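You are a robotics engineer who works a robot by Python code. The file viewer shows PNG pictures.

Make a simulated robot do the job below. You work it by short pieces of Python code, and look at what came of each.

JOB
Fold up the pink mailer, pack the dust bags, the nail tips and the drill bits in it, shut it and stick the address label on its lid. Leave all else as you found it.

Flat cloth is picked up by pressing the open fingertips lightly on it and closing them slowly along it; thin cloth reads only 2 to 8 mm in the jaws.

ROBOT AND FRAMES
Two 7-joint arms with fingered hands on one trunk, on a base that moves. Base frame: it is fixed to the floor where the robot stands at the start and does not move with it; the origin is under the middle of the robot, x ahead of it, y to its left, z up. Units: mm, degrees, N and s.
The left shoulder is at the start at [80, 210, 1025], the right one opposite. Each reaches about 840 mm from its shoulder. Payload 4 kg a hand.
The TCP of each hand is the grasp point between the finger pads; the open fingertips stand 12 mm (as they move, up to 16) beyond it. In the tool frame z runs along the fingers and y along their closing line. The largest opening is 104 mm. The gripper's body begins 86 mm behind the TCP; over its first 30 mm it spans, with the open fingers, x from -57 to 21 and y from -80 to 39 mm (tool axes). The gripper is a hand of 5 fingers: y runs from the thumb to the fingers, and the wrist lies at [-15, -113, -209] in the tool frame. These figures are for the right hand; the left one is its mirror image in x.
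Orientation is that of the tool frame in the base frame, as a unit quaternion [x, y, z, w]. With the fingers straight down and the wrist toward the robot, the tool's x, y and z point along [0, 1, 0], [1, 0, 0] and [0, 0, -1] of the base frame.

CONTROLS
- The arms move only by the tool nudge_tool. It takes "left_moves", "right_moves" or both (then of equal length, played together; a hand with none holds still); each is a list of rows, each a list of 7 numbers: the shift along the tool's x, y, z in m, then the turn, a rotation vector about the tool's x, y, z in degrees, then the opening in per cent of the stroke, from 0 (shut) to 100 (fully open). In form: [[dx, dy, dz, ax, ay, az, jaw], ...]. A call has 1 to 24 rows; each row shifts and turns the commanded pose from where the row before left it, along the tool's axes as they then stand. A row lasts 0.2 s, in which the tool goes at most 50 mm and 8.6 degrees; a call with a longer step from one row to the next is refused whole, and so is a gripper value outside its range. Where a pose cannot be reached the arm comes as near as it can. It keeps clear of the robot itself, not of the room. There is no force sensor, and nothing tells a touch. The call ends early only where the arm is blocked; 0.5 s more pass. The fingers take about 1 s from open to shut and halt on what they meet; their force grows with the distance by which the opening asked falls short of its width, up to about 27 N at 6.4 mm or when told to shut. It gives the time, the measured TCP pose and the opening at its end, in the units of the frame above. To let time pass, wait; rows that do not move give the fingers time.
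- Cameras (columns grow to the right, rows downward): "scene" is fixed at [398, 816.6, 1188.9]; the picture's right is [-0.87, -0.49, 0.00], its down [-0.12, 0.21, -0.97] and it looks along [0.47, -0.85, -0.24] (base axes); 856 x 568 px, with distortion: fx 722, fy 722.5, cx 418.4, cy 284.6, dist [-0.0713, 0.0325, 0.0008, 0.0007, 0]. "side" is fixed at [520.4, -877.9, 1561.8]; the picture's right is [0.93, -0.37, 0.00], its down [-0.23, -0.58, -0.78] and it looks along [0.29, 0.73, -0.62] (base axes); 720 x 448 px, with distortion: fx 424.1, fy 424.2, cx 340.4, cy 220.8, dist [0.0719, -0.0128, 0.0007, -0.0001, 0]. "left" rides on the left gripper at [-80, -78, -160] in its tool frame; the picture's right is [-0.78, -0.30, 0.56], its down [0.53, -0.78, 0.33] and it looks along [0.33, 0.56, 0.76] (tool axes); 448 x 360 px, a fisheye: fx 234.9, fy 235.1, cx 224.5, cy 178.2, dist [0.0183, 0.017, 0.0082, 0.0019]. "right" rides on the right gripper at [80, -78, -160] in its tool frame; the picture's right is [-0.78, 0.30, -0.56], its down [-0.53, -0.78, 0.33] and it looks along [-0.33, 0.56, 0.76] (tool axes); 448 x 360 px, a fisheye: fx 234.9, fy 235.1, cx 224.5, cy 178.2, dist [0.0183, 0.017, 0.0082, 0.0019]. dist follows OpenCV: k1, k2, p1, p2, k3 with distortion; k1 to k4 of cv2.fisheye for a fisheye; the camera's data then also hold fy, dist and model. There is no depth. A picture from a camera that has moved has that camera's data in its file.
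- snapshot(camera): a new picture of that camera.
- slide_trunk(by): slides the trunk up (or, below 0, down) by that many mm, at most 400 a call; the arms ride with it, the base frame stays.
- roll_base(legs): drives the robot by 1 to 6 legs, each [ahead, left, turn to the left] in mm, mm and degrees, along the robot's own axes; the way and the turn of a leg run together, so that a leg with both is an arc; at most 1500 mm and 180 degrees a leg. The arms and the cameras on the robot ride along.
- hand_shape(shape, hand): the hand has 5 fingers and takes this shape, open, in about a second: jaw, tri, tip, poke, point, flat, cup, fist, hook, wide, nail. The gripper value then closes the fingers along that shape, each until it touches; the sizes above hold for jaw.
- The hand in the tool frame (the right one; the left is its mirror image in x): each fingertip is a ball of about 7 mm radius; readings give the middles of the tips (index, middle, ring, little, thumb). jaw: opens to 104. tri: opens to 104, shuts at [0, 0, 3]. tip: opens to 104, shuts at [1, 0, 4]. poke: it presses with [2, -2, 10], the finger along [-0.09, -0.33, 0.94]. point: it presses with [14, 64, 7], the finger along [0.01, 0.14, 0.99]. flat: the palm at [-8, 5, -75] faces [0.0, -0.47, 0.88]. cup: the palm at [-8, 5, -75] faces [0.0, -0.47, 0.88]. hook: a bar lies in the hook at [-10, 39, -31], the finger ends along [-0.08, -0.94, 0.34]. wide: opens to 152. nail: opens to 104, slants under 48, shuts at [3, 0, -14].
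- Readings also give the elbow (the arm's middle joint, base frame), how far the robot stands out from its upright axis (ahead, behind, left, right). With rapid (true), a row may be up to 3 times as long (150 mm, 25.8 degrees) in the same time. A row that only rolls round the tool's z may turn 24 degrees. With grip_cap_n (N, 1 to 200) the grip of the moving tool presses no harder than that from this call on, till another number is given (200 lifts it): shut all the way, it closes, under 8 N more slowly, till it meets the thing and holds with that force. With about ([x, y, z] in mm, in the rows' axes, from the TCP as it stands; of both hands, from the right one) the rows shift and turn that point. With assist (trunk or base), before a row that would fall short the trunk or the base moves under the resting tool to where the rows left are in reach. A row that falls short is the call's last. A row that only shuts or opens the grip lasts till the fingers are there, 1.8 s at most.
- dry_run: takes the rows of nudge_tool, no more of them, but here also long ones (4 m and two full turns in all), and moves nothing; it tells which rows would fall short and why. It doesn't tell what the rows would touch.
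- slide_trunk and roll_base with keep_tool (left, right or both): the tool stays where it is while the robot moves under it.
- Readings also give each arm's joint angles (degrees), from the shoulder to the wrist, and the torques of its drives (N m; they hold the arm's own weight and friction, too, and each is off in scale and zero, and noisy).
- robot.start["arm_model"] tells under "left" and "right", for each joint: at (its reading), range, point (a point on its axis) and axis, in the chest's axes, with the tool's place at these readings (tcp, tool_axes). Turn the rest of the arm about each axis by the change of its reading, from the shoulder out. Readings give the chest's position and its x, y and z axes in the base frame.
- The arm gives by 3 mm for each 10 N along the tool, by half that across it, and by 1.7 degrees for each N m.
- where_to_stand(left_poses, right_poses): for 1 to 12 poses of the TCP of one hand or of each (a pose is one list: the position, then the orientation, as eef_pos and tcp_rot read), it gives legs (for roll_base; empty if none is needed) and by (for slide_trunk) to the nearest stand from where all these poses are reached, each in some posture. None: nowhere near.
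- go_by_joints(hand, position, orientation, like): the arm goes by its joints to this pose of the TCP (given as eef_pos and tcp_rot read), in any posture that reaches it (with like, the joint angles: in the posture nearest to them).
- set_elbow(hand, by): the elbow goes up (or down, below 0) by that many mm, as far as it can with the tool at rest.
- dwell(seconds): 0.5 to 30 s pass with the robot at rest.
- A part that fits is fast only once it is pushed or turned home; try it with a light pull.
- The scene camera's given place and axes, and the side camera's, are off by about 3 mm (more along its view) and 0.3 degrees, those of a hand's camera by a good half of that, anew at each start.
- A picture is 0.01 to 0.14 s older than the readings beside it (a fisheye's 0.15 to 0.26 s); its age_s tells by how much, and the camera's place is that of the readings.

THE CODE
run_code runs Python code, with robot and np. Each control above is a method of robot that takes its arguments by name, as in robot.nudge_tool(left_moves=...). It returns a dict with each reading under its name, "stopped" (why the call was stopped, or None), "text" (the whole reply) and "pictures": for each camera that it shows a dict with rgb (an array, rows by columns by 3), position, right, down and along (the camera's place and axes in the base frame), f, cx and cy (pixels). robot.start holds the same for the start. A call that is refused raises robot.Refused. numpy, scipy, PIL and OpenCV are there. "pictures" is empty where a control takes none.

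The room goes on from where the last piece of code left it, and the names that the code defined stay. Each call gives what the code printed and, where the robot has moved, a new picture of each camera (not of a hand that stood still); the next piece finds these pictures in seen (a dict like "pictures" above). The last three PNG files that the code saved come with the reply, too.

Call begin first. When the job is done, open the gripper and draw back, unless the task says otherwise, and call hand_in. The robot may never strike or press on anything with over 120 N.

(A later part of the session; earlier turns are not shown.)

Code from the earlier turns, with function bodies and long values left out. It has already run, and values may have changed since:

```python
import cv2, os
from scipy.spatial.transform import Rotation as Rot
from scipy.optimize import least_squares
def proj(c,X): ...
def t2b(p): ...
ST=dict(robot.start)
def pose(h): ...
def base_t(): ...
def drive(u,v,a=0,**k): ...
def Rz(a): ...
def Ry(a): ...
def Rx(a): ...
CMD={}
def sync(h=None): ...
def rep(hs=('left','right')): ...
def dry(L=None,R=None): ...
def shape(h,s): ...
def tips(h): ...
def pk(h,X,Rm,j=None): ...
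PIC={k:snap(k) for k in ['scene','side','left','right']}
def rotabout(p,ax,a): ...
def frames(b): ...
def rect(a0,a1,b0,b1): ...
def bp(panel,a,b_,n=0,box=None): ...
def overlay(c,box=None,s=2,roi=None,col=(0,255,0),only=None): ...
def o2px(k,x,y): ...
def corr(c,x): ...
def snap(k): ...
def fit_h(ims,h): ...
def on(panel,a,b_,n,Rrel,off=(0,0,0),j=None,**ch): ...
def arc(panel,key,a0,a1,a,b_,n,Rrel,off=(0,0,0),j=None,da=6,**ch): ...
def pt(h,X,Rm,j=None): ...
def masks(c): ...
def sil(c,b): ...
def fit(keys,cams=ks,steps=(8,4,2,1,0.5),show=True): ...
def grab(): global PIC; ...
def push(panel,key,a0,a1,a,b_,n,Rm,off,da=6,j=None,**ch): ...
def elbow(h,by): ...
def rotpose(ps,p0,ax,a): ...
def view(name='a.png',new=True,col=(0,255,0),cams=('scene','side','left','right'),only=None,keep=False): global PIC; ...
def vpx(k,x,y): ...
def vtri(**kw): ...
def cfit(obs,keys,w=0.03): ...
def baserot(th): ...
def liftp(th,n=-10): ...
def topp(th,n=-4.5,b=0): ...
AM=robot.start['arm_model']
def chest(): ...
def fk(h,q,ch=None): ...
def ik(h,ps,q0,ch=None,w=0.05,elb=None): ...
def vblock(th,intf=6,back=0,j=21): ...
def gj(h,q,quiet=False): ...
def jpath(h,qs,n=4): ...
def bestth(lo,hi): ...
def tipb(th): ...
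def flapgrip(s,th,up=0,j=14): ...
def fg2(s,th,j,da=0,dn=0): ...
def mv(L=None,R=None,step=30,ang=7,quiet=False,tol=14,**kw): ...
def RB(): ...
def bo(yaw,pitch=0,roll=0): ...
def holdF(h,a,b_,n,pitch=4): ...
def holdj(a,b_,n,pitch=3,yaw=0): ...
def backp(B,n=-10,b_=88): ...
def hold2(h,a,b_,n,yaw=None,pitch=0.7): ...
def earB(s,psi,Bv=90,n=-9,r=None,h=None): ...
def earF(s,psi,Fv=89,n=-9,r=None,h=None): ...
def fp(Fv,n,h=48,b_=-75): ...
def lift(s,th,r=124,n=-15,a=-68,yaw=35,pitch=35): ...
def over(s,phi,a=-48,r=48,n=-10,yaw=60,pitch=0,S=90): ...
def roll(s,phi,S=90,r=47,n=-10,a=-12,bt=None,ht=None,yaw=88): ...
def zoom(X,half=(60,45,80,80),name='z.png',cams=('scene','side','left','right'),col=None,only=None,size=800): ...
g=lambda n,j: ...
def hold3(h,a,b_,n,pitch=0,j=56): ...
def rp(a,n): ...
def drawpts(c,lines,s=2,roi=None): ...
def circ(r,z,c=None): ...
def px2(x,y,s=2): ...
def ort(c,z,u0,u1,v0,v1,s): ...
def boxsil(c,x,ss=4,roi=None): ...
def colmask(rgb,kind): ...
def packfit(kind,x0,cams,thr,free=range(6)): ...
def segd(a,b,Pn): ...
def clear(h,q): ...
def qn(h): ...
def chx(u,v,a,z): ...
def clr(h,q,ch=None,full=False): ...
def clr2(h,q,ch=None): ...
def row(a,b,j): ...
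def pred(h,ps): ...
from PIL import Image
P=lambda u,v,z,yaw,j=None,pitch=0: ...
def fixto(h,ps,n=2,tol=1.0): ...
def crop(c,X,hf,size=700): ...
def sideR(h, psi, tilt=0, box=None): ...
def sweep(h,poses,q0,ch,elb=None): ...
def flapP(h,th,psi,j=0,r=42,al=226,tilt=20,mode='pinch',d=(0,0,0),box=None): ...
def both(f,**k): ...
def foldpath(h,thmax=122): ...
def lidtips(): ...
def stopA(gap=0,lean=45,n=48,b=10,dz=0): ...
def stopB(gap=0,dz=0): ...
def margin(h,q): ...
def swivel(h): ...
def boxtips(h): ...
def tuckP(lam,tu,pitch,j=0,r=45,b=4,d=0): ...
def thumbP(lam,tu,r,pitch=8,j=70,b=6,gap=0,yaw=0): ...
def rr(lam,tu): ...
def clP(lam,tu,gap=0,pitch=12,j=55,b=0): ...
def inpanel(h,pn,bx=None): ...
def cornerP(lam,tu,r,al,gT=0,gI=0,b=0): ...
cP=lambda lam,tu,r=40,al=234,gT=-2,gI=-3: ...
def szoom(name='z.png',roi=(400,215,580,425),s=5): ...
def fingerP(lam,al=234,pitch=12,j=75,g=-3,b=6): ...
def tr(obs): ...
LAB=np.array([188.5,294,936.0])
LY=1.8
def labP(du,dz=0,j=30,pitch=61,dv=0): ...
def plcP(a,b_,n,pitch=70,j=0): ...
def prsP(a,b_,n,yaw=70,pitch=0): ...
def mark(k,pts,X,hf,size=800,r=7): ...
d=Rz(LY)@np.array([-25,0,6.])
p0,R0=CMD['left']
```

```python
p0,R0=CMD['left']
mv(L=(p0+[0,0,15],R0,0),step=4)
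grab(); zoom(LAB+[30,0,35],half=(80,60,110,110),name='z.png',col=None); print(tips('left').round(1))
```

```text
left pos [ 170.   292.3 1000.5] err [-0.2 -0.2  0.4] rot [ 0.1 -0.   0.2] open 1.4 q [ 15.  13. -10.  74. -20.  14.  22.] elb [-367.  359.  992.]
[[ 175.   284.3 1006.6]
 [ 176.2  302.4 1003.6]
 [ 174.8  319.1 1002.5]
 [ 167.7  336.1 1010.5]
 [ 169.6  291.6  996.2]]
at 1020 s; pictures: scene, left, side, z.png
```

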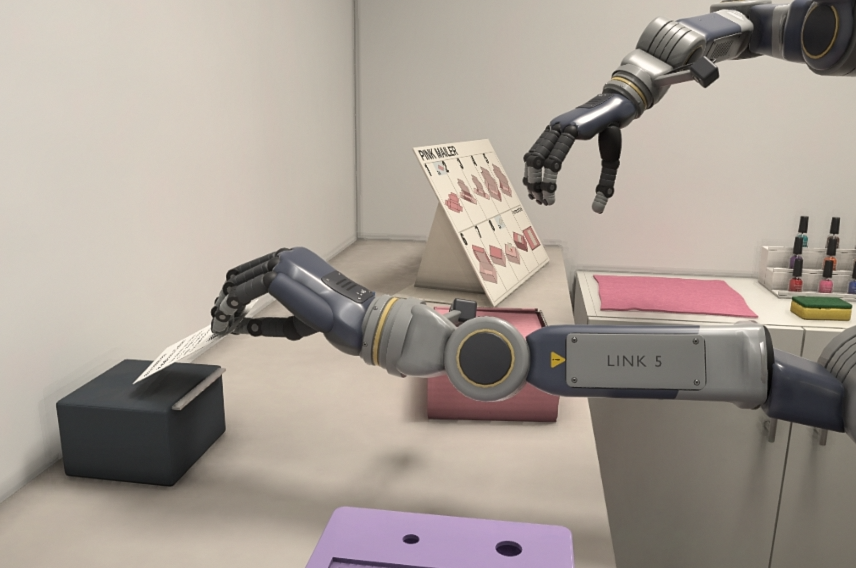

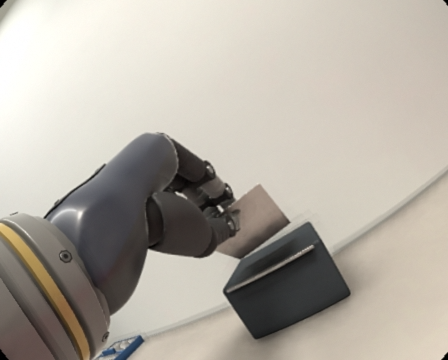

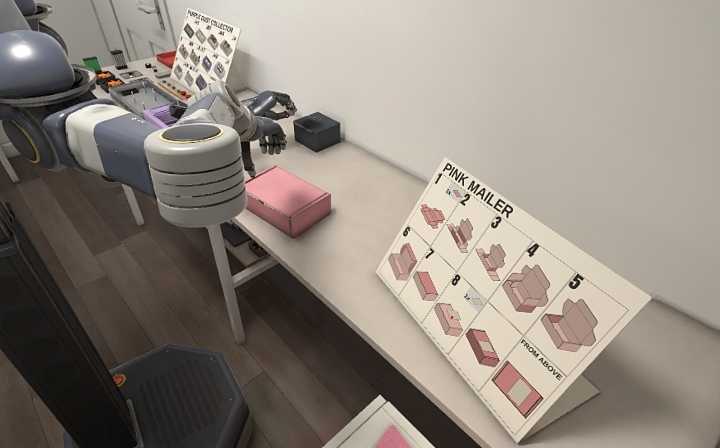

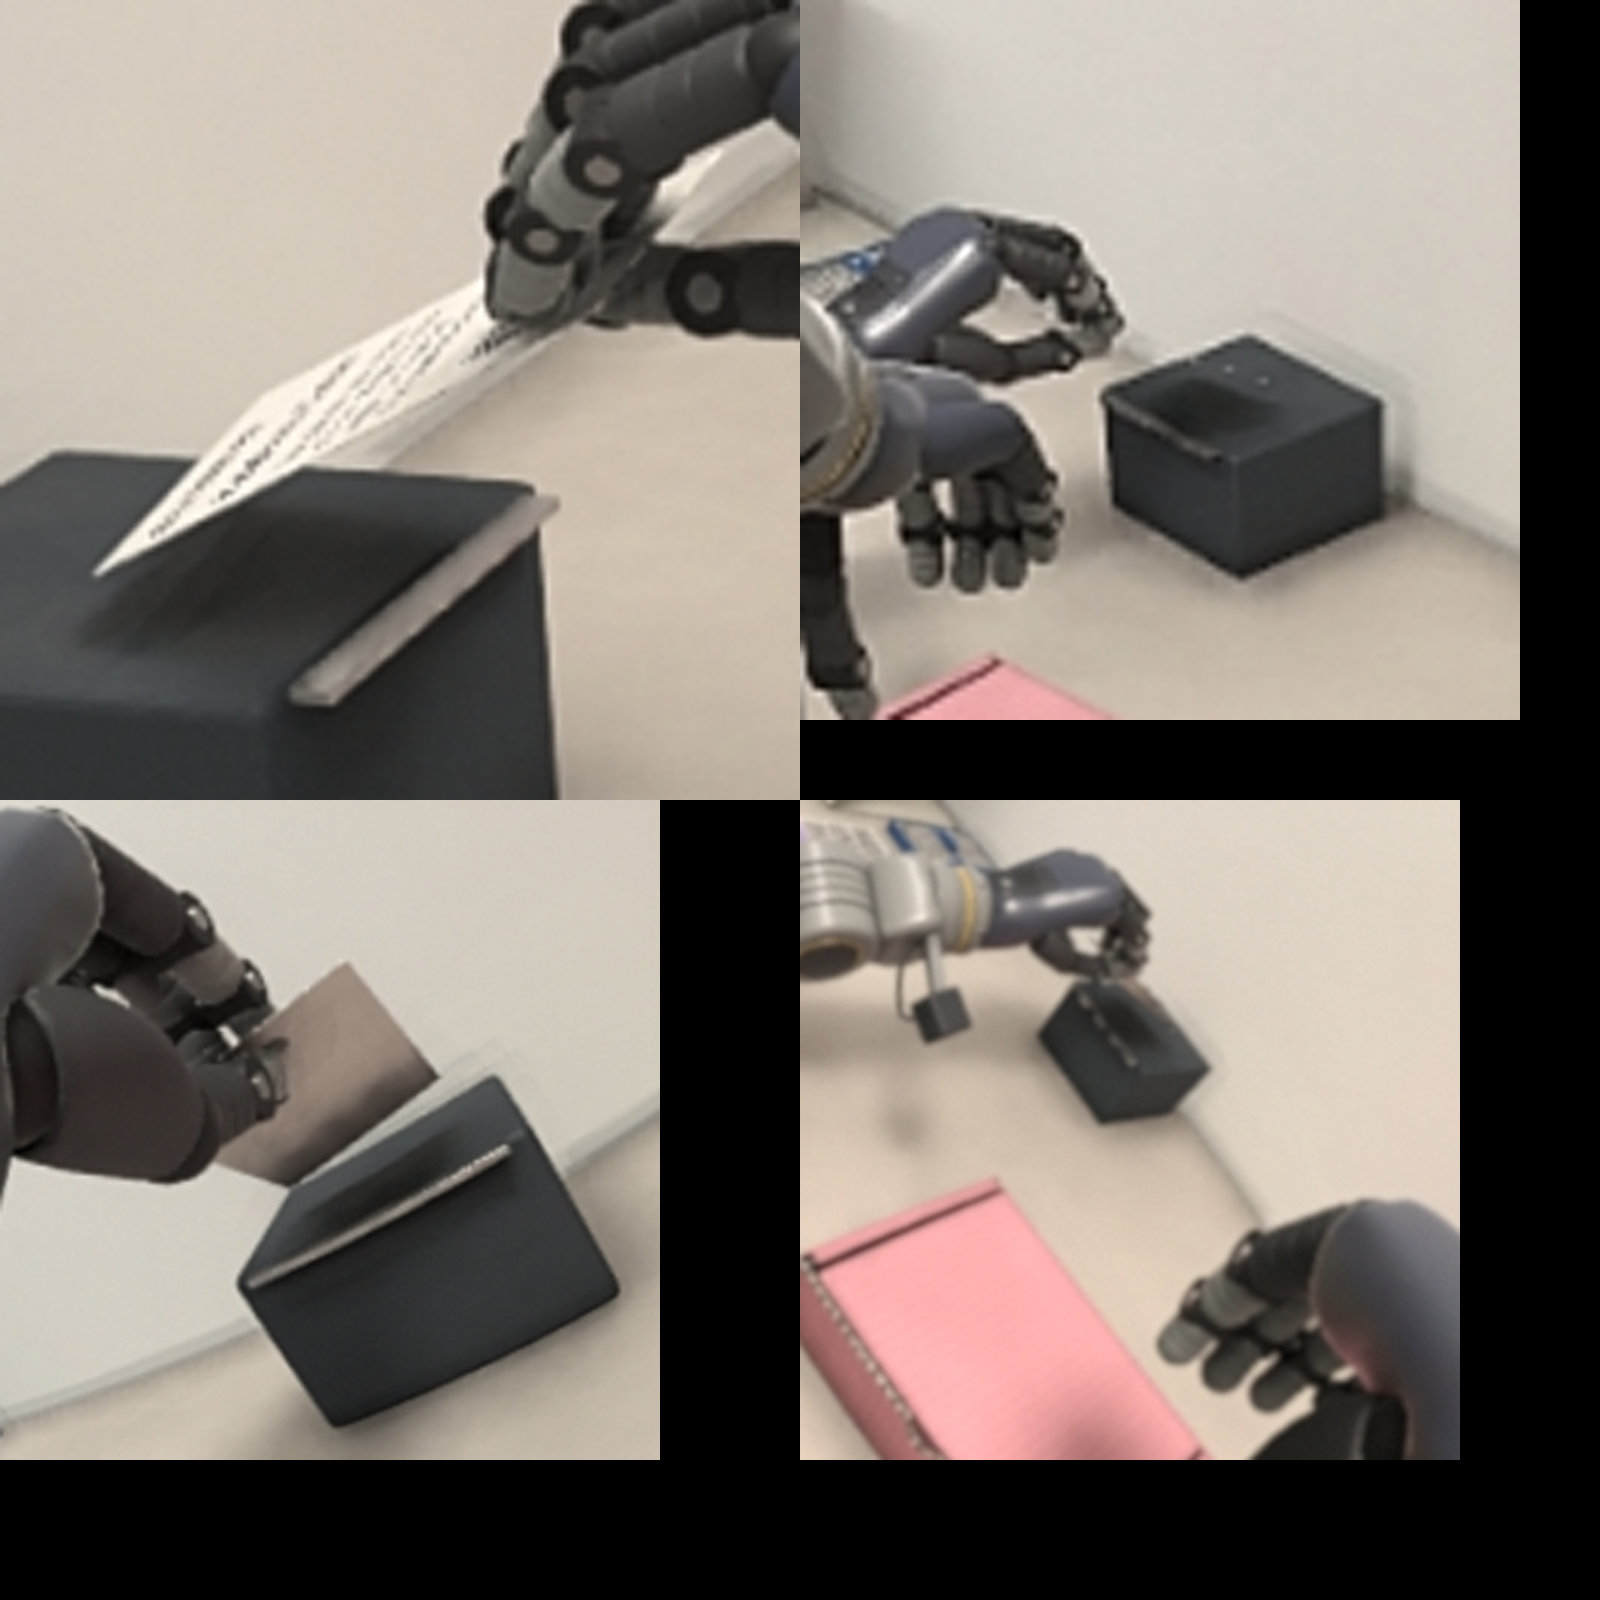

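```python
def labfit(obs,x0,fixsize=True,h='left'):
    # label frame in the tool frame: origin near-edge centre, x along the length, y to the left, z printed side
    p,Rm=pose(h)
    def corners(x):
        R=Rot.from_rotvec(x[3:6]).as_matrix(); L_,W_=x[6:8]
        C={'nl':[0,W_/2,0],'nr':[0,-W_/2,0],'fl':[L_,W_/2,0],'fr':[L_,-W_/2,0]}
        return {k:p+Rm@(x[:3]+R@np.array(v)) for k,v in C.items()}
    def res(x):
        C=corners(x); out=[]
        for k,c,px,py in obs: out+=list(proj(PIC[k],t2b(C[c]))[0]-vpx(k,px,py))
        R=Rot.from_rotvec(x[3:6]).as_matrix()
        tp=np.array(ST[h+'_fingertips']); mid=(tp[0]+tp[1])/4+tp[4]/2
        out+=[(x[6]-115)*0.5,(x[7]-76)*0.5,0.5*((mid-x[:3])@R[:,2])]
        return np.array(out)
    s=least_squares(res,x0); print(s.fun.round(1)); x=s.x; C=corners(x); print({k:v.round(1) for k,v in C.items()})
    R=Rm@Rot.from_rotvec(x[3:6]).as_matrix()
    print('x',x.round(2),'yaw',np.degrees(np.arctan2(R[1,0],R[0,0])).round(1),'down',np.degrees(-np.arcsin(R[2,0])).round(1),'left side up',np.degrees(np.arcsin(R[2,1])).round(1))
    print('pinch in label',(Rot.from_rotvec(x[3:6]).as_matrix().T@(np.array(ST[h+'_fingertips'])-x[:3]).T).T.round(1).tolist())
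    return x
p,Rm=pose('left')
Rl=Rm.T@Rz(LY)@Ry(29); o=Rm.T@(Rz(LY)@Ry(29)@np.array([-12,0,0]))+np.array([2,-0.5,3.4])
x0=np.r_[o,Rot.from_matrix(Rl).as_rotvec(),115,76]
LX=labfit([('scene','fl',95,575),('scene','fr',272,388),('scene','nr',718,148),('left','nr',348,962),('left','fr',437,1077),('left','fl',290,1185)],x0)
```

```text
[ 0.6 -2.  -1.5 -0.8  0.7  0.2 -0.3  0.6  1.4  0.6  0.3  2.6 -0.5  0.6 -2. ]
{'nl': array([ 161.4,  331.9, 1004.6]), 'nr': array([ 167.4,  255.6, 1013.9]), 'fl': array([261.9, 333.2, 950.9]), 'fr': array([267.9, 256.8, 960.2])}
x [  0.7   5.2  -9.1  -1.4  -1.   -1.3 114.   77.2] yaw 0.7 down 28.1 left side up -6.9
pinch in label [[10.5, -9.8, 1.2], [13.2, 8.4, 1.8], [12.7, 25.1, 2.5], [2.8, 41.5, 8.7], [10.8, -0.9, -9.4]]
at 1020 s; pictures: none, as the robot has not moved
```

```python
np.set_printoptions(suppress=True)
RLAB=Rot.from_rotvec(LX[3:6]).as_matrix()
def labpose(h='left',ps=None):
    p,Rm=ps or pose(h); return p+Rm@LX[:3],Rm@RLAB
# hand pose that holds the label (as it now sits in the pinch) with its far edge centre at box (a,b,n), sloping 'down', level across
def holdP(a,b_,n,down,j=0,roll=0,yaw=0):
    Rl=RB()@Rz(yaw)@Ry(down)@Rx(roll); o=bp('base',a,b_,n)-Rl@np.array([LX[6],0,0]); Rm=Rl@RLAB.T
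    return (o-Rm@LX[:3],Rm,j)
for down in(28,20,15):
    ps=holdP(56,-19.5,67,down); print(down,ps[0].round(),'z',ps[1][:,2].round(2),'y',ps[1][:,1].round(2))
for st in[(-660,20,10,1285),(-660,20,10,1220),(-680,-20,10,1250),(-640,-40,10,1250),(-700,-40,10,1220),(-620,-60,15,1250),(-660,-60,5,1250),(-700,20,0,1220)]:
    ch=chx(*st); print(st)
    q=qn('left')
    for down,n in((28,110),(22,67),(15,67)):
        q,e=ik('left',holdP(56,-19.5,n,down),q,ch); _,_,J=fk('left',q,ch); print('  L',down,q.round(),round(e,1),'elb',J[3].round(),'wr',J[5].round())
    q=qn('right')
    for a in(48,0,-45):
        q,e=ik('right',prsP(a,-19.5,73,65,-10),q,ch); _,_,J=fk('right',q,ch); print('  R',a,q.round(),round(e,1),'elb',J[3].round(),'wr',J[5].round(),clr2('right',q,ch)[:4])
print(AM['left']['range'],AM['right']['range'])
```

```text
28 [-81.  29. 974.] z [ 0.9 -0.  -0.5] y [ 0.5 -0.2  0.9]
20 [-86.  28. 960.] z [ 0.9 -0.  -0.3] y [ 0.3 -0.2  0.9]
15 [-89.  28. 951.] z [ 1.  -0.  -0.3] y [ 0.2 -0.2  0.9]
(-660, 20, 10, 1285)
  L 28 [ -8.  16. -42.  79. -94. -32.  95.] 0.4 elb [-547.  260.  993.] wr [-316.   69. 1018.]
  L 22 [  -4.   18.  -52.   64. -115.  -44.  121.] 0.1 elb [-537.  268.  996.] wr [-319.   69.  940.]
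  L 15 [  -6.   20.  -56.   54. -121.  -56.  130.] 0.0 elb [-521.  266. 1001.] wr [-318.   69.  900.]
  R 48 [ 23.  74. -82.  42.  94. -64. -49.] 0.4 elb [-266. -256. 1202.] wr [ -12.  -99. 1173.] (201, 'wrist', 286, 'hand')
  R 0 [ 33.  73. -86.  60.  90. -63. -39.] 0.0 elb [-286. -300. 1195.] wr [ -59. -104. 1173.] (205, 'thumb', 334, 'hand')
  R -45 [ 40.  72. -89.  74.  86. -62. -31.] 0.0 elb [-306. -331. 1190.] wr [-104. -109. 1173.] (215, 'thumb', 378, 'hand')
(-660, 20, 10, 1220)
  L 28 [-19.  17. -27.  89. -76. -29.  71.] 0.3 elb [-545.  243.  928.] wr [-316.   69. 1018.]
  L 22 [ -10.   15.  -39.   77. -109.  -34.  106.] 0.2 elb [-554.  256.  926.] wr [-319.   69.  940.]
  L 15 [  -7.   16.  -45.   69. -124.  -43.  121.] 0.1 elb [-547.  261.  928.] wr [-318.   69.  900.]
  R 48 [ 25.  81. -81.  46.  96. -70. -45.] 0.3 elb [-262. -266. 1169.] wr [ -12.  -99. 1173.] (201, 'wrist', 286, 'hand')
  R 0 [ 34.  79. -84.  63.  93. -69. -35.] 0.0 elb [-281. -307. 1163.] wr [ -59. -104. 1173.] (205, 'thumb', 334, 'hand')
  R -45 [ 41.  79. -86.  77.  90. -68. -28.] 0.0 elb [-299. -337. 1160.] wr [-104. -109. 1173.] (215, 'thumb', 378, 'hand')
(-680, -20, 10, 1250)
  L 28 [ -9.  15. -30.  85. -86. -22.  83.] 0.5 elb [-572.  215.  957.] wr [-316.   69. 1018.]
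  L 22 [   3.   16.  -48.   72. -119.  -33.  121.] 0.2 elb [-570.  234.  959.] wr [-319.   68.  940.]
  L 15 [   4.   18.  -54.   63. -129.  -45.  133.] 0.1 elb [-558.  239.  962.] wr [-318.   69.  900.]
  R 48 [ 14.  78. -78.  32.  94. -68. -49.] 0.5 elb [-271. -251. 1187.] wr [ -12.  -99. 1173.] (201, 'wrist', 286, 'hand')
  R 0 [ 24.  76. -82.  53.  90. -66. -38.] 0.1 elb [-285. -302. 1177.] wr [ -59. -104. 1173.] (205, 'thumb', 334, 'hand')
  R -45 [ 32.  75. -85.  68.  87. -65. -29.] 0.0 elb [-301. -336. 1172.] wr [-104. -109. 1173.] (215, 'thumb', 378, 'hand')
(-640, -40, 10, 1250)
  L 28 [ -6.   6. -29.  94. -86. -18.  80.] 0.6 elb [-581.  195.  950.] wr [-316.   69. 1018.]
  L 22 [   3.    4.  -39.   81. -136.  -27.  129.] 0.4 elb [-590.  198.  950.] wr [-319.   68.  940.]
  L 15 [   5.    6.  -42.   72. -149.  -39.  141.] 0.1 elb [-584.  201.  951.] wr [-318.   69.  900.]
  R 48 [ 20.  78. -84.  48.  93. -64. -38.] 0.3 elb [-236. -298. 1187.] wr [ -12.  -99. 1173.] (196, 'fore', 286, 'hand')
  R 0 [ 27.  77. -87.  65.  90. -63. -28.] 0.0 elb [-249. -337. 1184.] wr [ -59. -104. 1173.] (205, 'thumb', 334, 'hand')
  R -45 [ 33.  77. -90.  78.  86. -62. -19.] 0.0 elb [-262. -365. 1182.] wr [-104. -109. 1173.] (215, 'thumb', 378, 'hand')
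(-700, -40, 10, 1220)
  L 28 [-19.  18. -13.  86. -69. -15.  63.] 0.5 elb [-582.  177.  929.] wr [-316.   69. 1018.]
  L 22 [   2.   18.  -42.   75. -118.  -26.  118.] 0.4 elb [-583.  213.  930.] wr [-319.   68.  941.]
  L 15 [   6.   19.  -50.   67. -131.  -38.  133.] 0.1 elb [-574.  222.  933.] wr [-318.   69.  900.]
  R 48 [  6.  83. -74.  18.  94. -71. -54.] 0.7 elb [-285. -227. 1177.] wr [ -13.  -99. 1173.] (201, 'wrist', 287, 'hand')
  R 0 [ 18.  79. -77.  45.  90. -70. -39.] 0.1 elb [-294. -291. 1161.] wr [ -59. -104. 1173.] (205, 'thumb', 334, 'hand')
  R -45 [ 26.  77. -80.  61.  87. -69. -30.] 0.0 elb [-307. -330. 1152.] wr [-104. -109. 1173.] (215, 'thumb', 378, 'hand')
(-620, -60, 15, 1250)
  L 28 [ -7.   5. -30.  95. -86. -14.  79.] 0.8 elb [-588.  178.  950.] wr [-316.   69. 1018.]
  L 22 [   1.    3.  -38.   82. -144.  -25.  136.] 0.5 elb [-599.  178.  950.] wr [-319.   68.  941.]
  L 15 [   2.    4.  -40.   73. -155.  -37.  147.] 0.1 elb [-592.  181.  950.] wr [-318.   69.  900.]
  R 48 [ 29.  79. -88.  60.  92. -62. -29.] 0.3 elb [-205. -328. 1191.] wr [ -12.  -99. 1173.] (186, 'fore', 286, 'hand')
  R 0 [ 35.  78. -91.  74.  88. -60. -20.] 0.0 elb [-217. -359. 1191.] wr [ -59. -104. 1173.] (203, 'fore', 334, 'hand')
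  R -45 [ 40.  78. -94.  86.  84. -59. -11.] 0.0 elb [-228. -382. 1192.] wr [-104. -109. 1173.] (215, 'thumb', 378, 'hand')
(-660, -60, 5, 1250)
  L 28 [ -1.   4. -24.  95. -85. -12.  78.] 0.9 elb [-592.  167.  950.] wr [-316.   69. 1019.]
  L 22 [   6.    2.  -31.   82. -148.  -23.  140.] 0.5 elb [-603.  168.  950.] wr [-319.   68.  941.]
  L 15 [   7.    3.  -32.   74. -159.  -37.  150.] 0.1 elb [-597.  170.  950.] wr [-318.   69.  900.]
  R 48 [  2.  79. -78.  26.  94. -66. -47.] 0.6 elb [-265. -262. 1190.] wr [ -12.  -99. 1173.] (201, 'wrist', 287, 'hand')
  R 0 [ 12.  77. -81.  49.  89. -65. -34.] 0.1 elb [-272. -316. 1179.] wr [ -59. -104. 1173.] (205, 'thumb', 334, 'hand')
  R -45 [ 19.  75. -84.  65.  85. -64. -24.] 0.0 elb [-283. -351. 1174.] wr [-104. -109. 1173.] (215, 'thumb', 378, 'hand')
(-700, 20, 0, 1220)
  L 28 [-11.  15. -22.  90. -76. -26.  69.] 0.3 elb [-554.  228.  926.] wr [-316.   69. 1018.]
  L 22 [  -1.   13.  -35.   78. -113.  -31.  109.] 0.2 elb [-564.  243.  925.] wr [-319.   68.  940.]
  L 15 [   2.   14.  -41.   70. -128.  -41.  124.] 0.1 elb [-558.  248.  926.] wr [-318.   69.  900.]
  R 48 [ -8.  85. -68.   2.  92. -72. -67.] 8.6 elb [-319. -167. 1187.] wr [ -26. -100. 1172.] (202, 'thumb', 294, 'hand')
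  R 0 [  7.  80. -71.  32.  89. -73. -51.] 0.1 elb [-327. -240. 1161.] wr [ -59. -104. 1173.] (205, 'thumb', 334, 'hand')
  R -45 [ 16.  76. -74.  52.  87. -73. -40.] 0.1 elb [-344. -288. 1145.] wr [-104. -109. 1173.] (215, 'thumb', 378, 'hand')
[[-107.0, 107.0], [-66.0, 124.0], [-147.0, 147.0], [2.0, 147.0], [-164.0, 164.0], [-115.0, 115.0], [-172.0, 172.0]] [[-107.0, 107.0], [-66.0, 124.0], [-147.0, 147.0], [2.0, 147.0], [-164.0, 164.0], [-115.0, 115.0], [-172.0, 172.0]]
at 1020 s; pictures: none, as the robot has not moved
```

```python
p0,R0=CMD['left']
T=(np.array([110,294,1070.]),R0,0)
dry(L=T)
mv(L=T,step=10)
print(ST['left_opening']); print({k:v for k,v in ST.items() if 'stand' in k})
drive(-660,20,10); sync(); rep()
view('a.png',col=None)
```

```text
every row is in reach
left fingertips at the last pose, as now bent (base frame): [[795.0, 325.0, 1075.0], [790.0, 341.0, 1073.0], [783.0, 356.0, 1071.0], [770.0, 370.0, 1080.0], [788.0, 328.0, 1065.0]]
left pos [ 111.9  294.6 1069. ] err [ 1.9  0.6 -1. ] rot [ 0.1 -0.   0.1] open 1.4 q [ 68.   9. -68.  97. -48.  -1.  56.] elb [-415.  387.  989.]
1.4
{'stands out': [624.0, 270.0, 301.0, 557.0]}
base [-659.3   19.4    9.2]
left pos [ -94.2  346.3 1068.6] err [0. 0. 0.] rot [0. 0. 0.] open 1.4 q [ 68.   9. -67.  97. -48.  -0.  56.] elb [-622.  280.  990.]
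right pos [-240.6  -24.6 1082. ] err [0. 0. 0.] rot [0. 0. 0.] open 63.1 q [ 66.  96. -98. 130.  61. -39.  40.] elb [-394. -437. 1318.]
at 1026 s; pictures: scene, right, left, side, a.png
```

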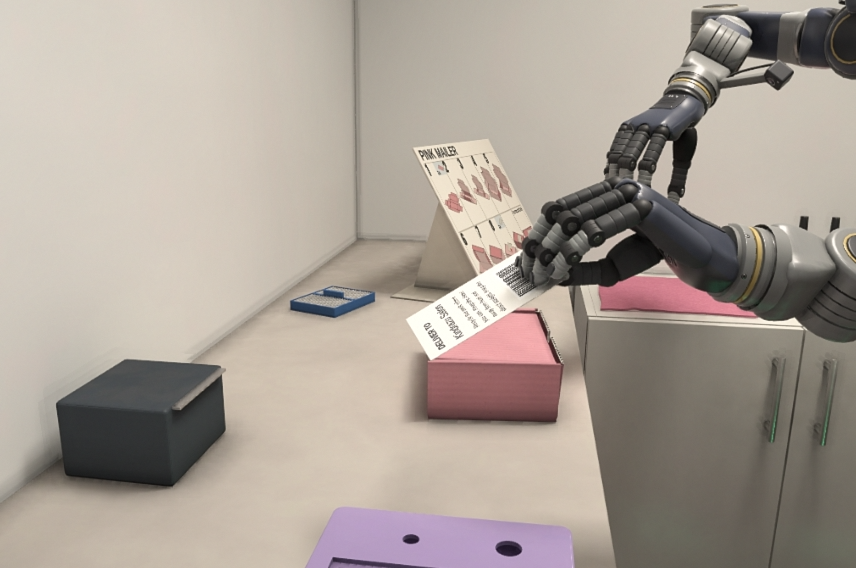

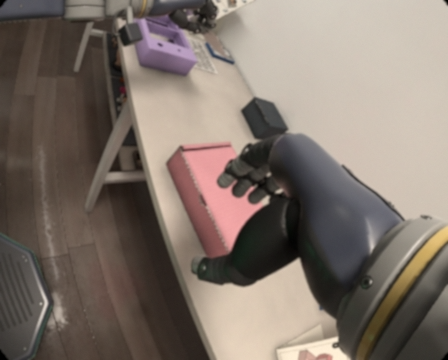

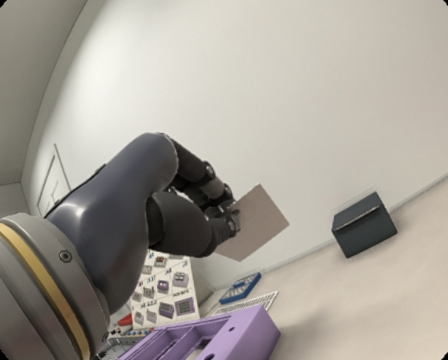

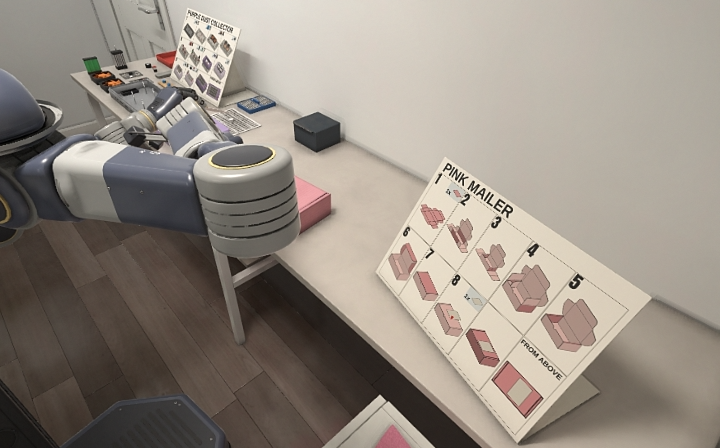

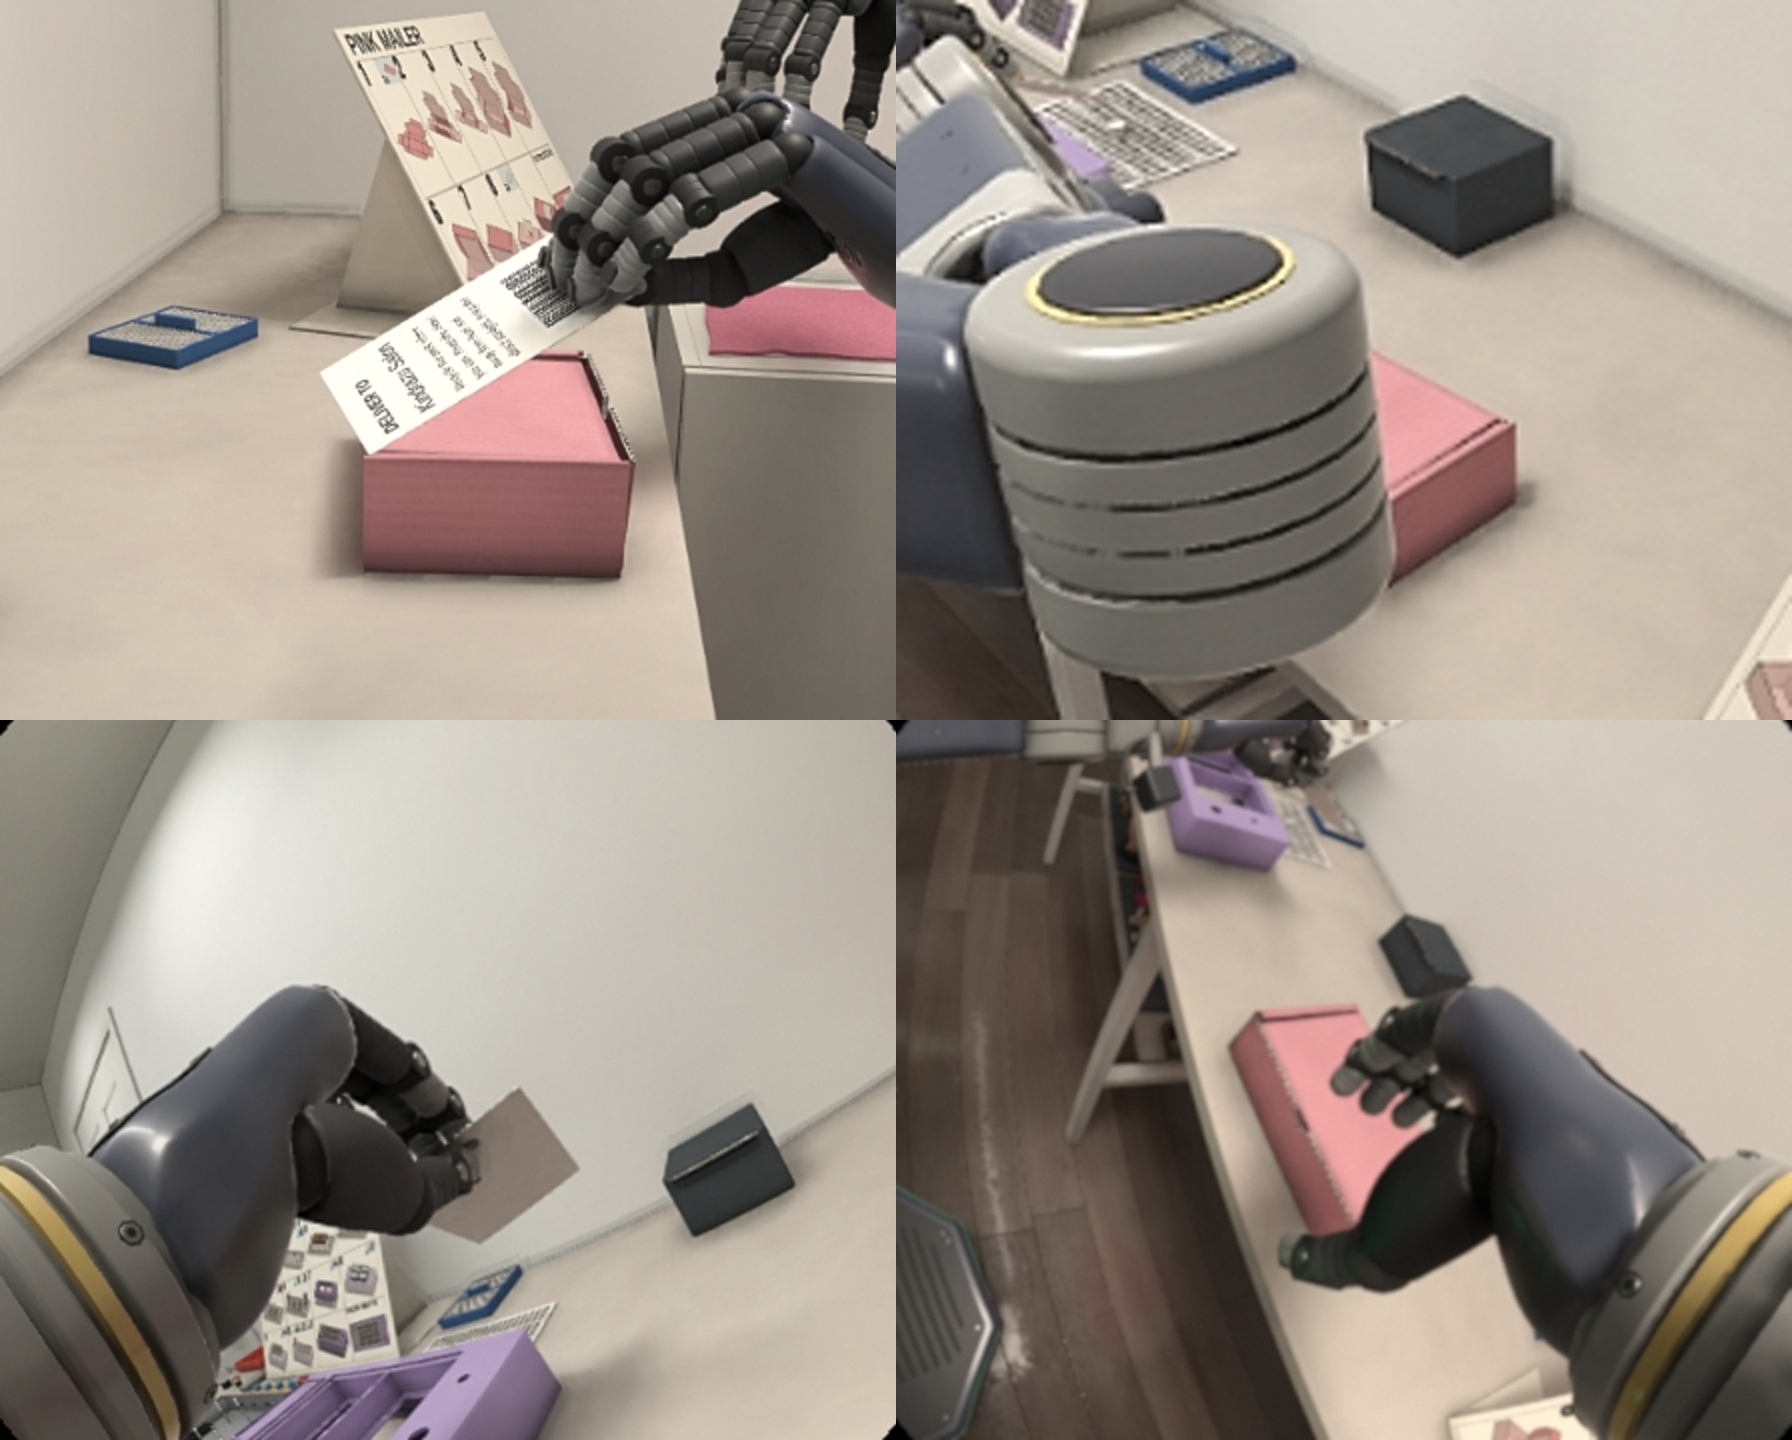

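```python
def rect(c,A,B_,C_,W=1600,H=1200):
    # A bottom-left, B_ bottom-right, C_ top-left (table coords)
    A,B_,C_=map(np.array,(A,B_,C_)); s,t=np.meshgrid(np.linspace(0,1,W),np.linspace(1,0,H))
    X=A+s[...,None]*(B_-A)+t[...,None]*(C_-A); uv=proj(c,t2b(X.reshape(-1,3))).reshape(H,W,2).astype(np.float32)
    return cv2.remap(c['rgb'],uv[...,0],uv[...,1],cv2.INTER_CUBIC)
acc=np.mean([snap('side')['rgb'].astype(float) for i in range(4)],0).astype(np.uint8); c=dict(PIC['side'],rgb=acc)
im=rect(c,(-32,-287,863),(-135,-696,863),(109,-323,1126),1688,1200)
Image.fromarray(im).save('card.png')
RH=prsP(45,-75,135,65,-10)
print(RH[0]); dry(R=RH)
```

```text
[   1.5  -77.8 1009.1]
every row is in reach
right fingertips at the last pose, as now bent (base frame): [[806.0, -21.0, 998.0], [823.0, -20.0, 998.0], [840.0, -18.0, 1001.0], [853.0, -14.0, 1014.0], [814.0, -96.0, 1013.0]]
at 1026 s; pictures: scene, side, card.png
```

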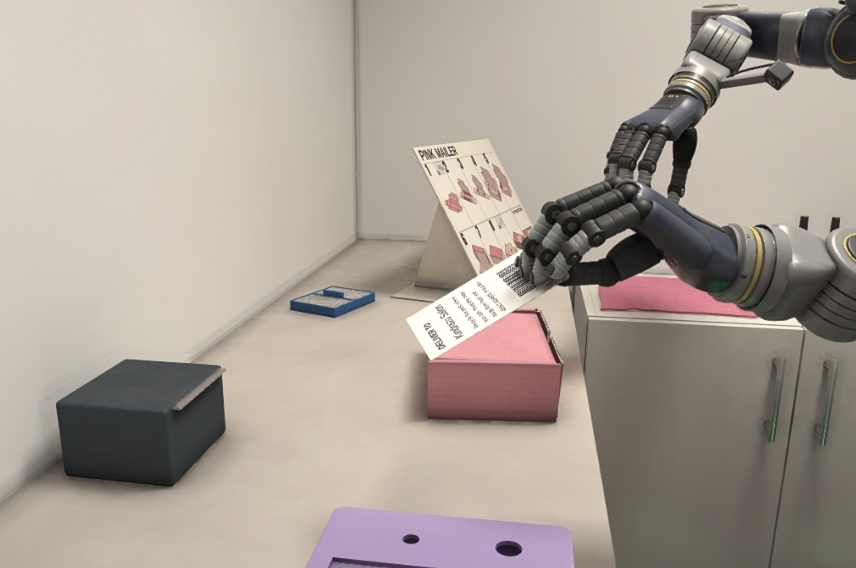

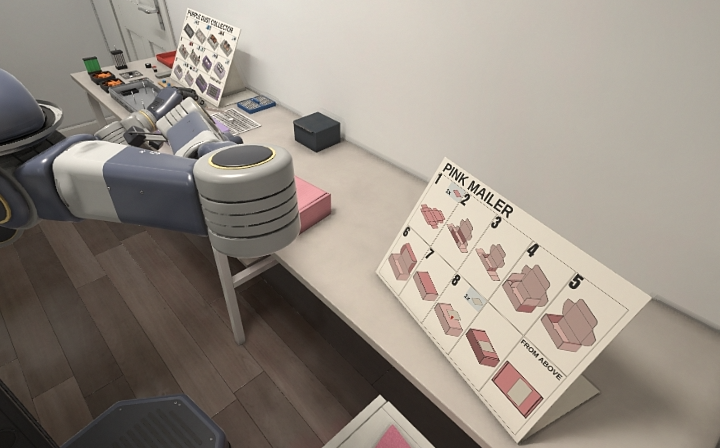

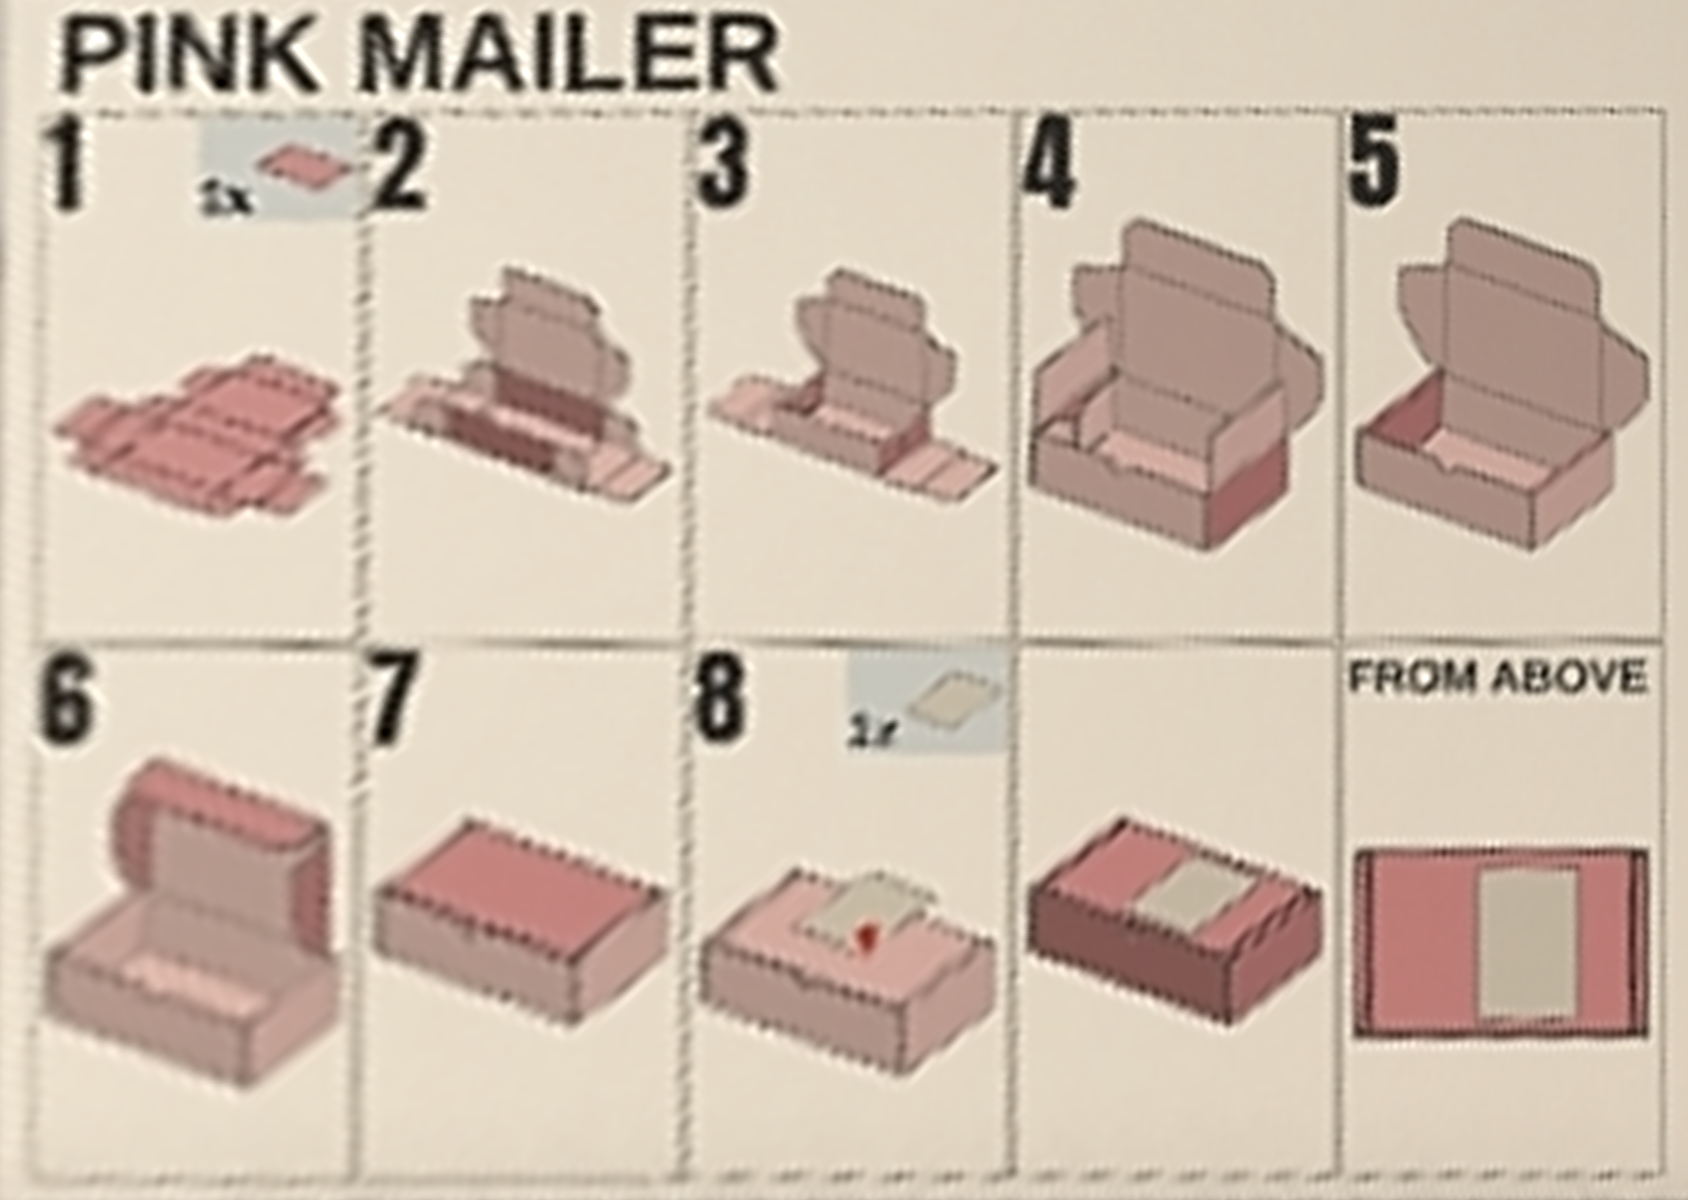

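```python
shape('right','point')
RH=prsP(45,-75,135,65,-10)
mv(R=[(np.array([-100,-70,1082.]),bo(50,-10),None),RH],step=25,ang=6)
print(boxtips('right'))
view('a.png',only=['F','B','base','LID','SL','SR','PL','PR'])
```

```text
right point 0.0 [[14.0, 63.3, -1.5], [-10.4, -6.7, -56.1], [-25.0, -8.8, -61.1], [-38.1, -10.2, -60.5], [18.8, 33.4, -26.9]]
right pos [   1.1  -77.4 1008.5] err [-0.5  0.5 -0.6] rot [-0.1  0.1  0.2] open 96.0 q [ 30.  85. -94.  47. 110. -66. -51.] elb [-271. -302. 1267.]
[[43.6, -74.2, 135.4], [39.8, -137.8, 203.7], [54.4, -142.9, 209.0], [65.3, -149.4, 213.7], [29.8, -96.0, 167.5]]
at 1030 s; pictures: scene, right, side, a.png
```

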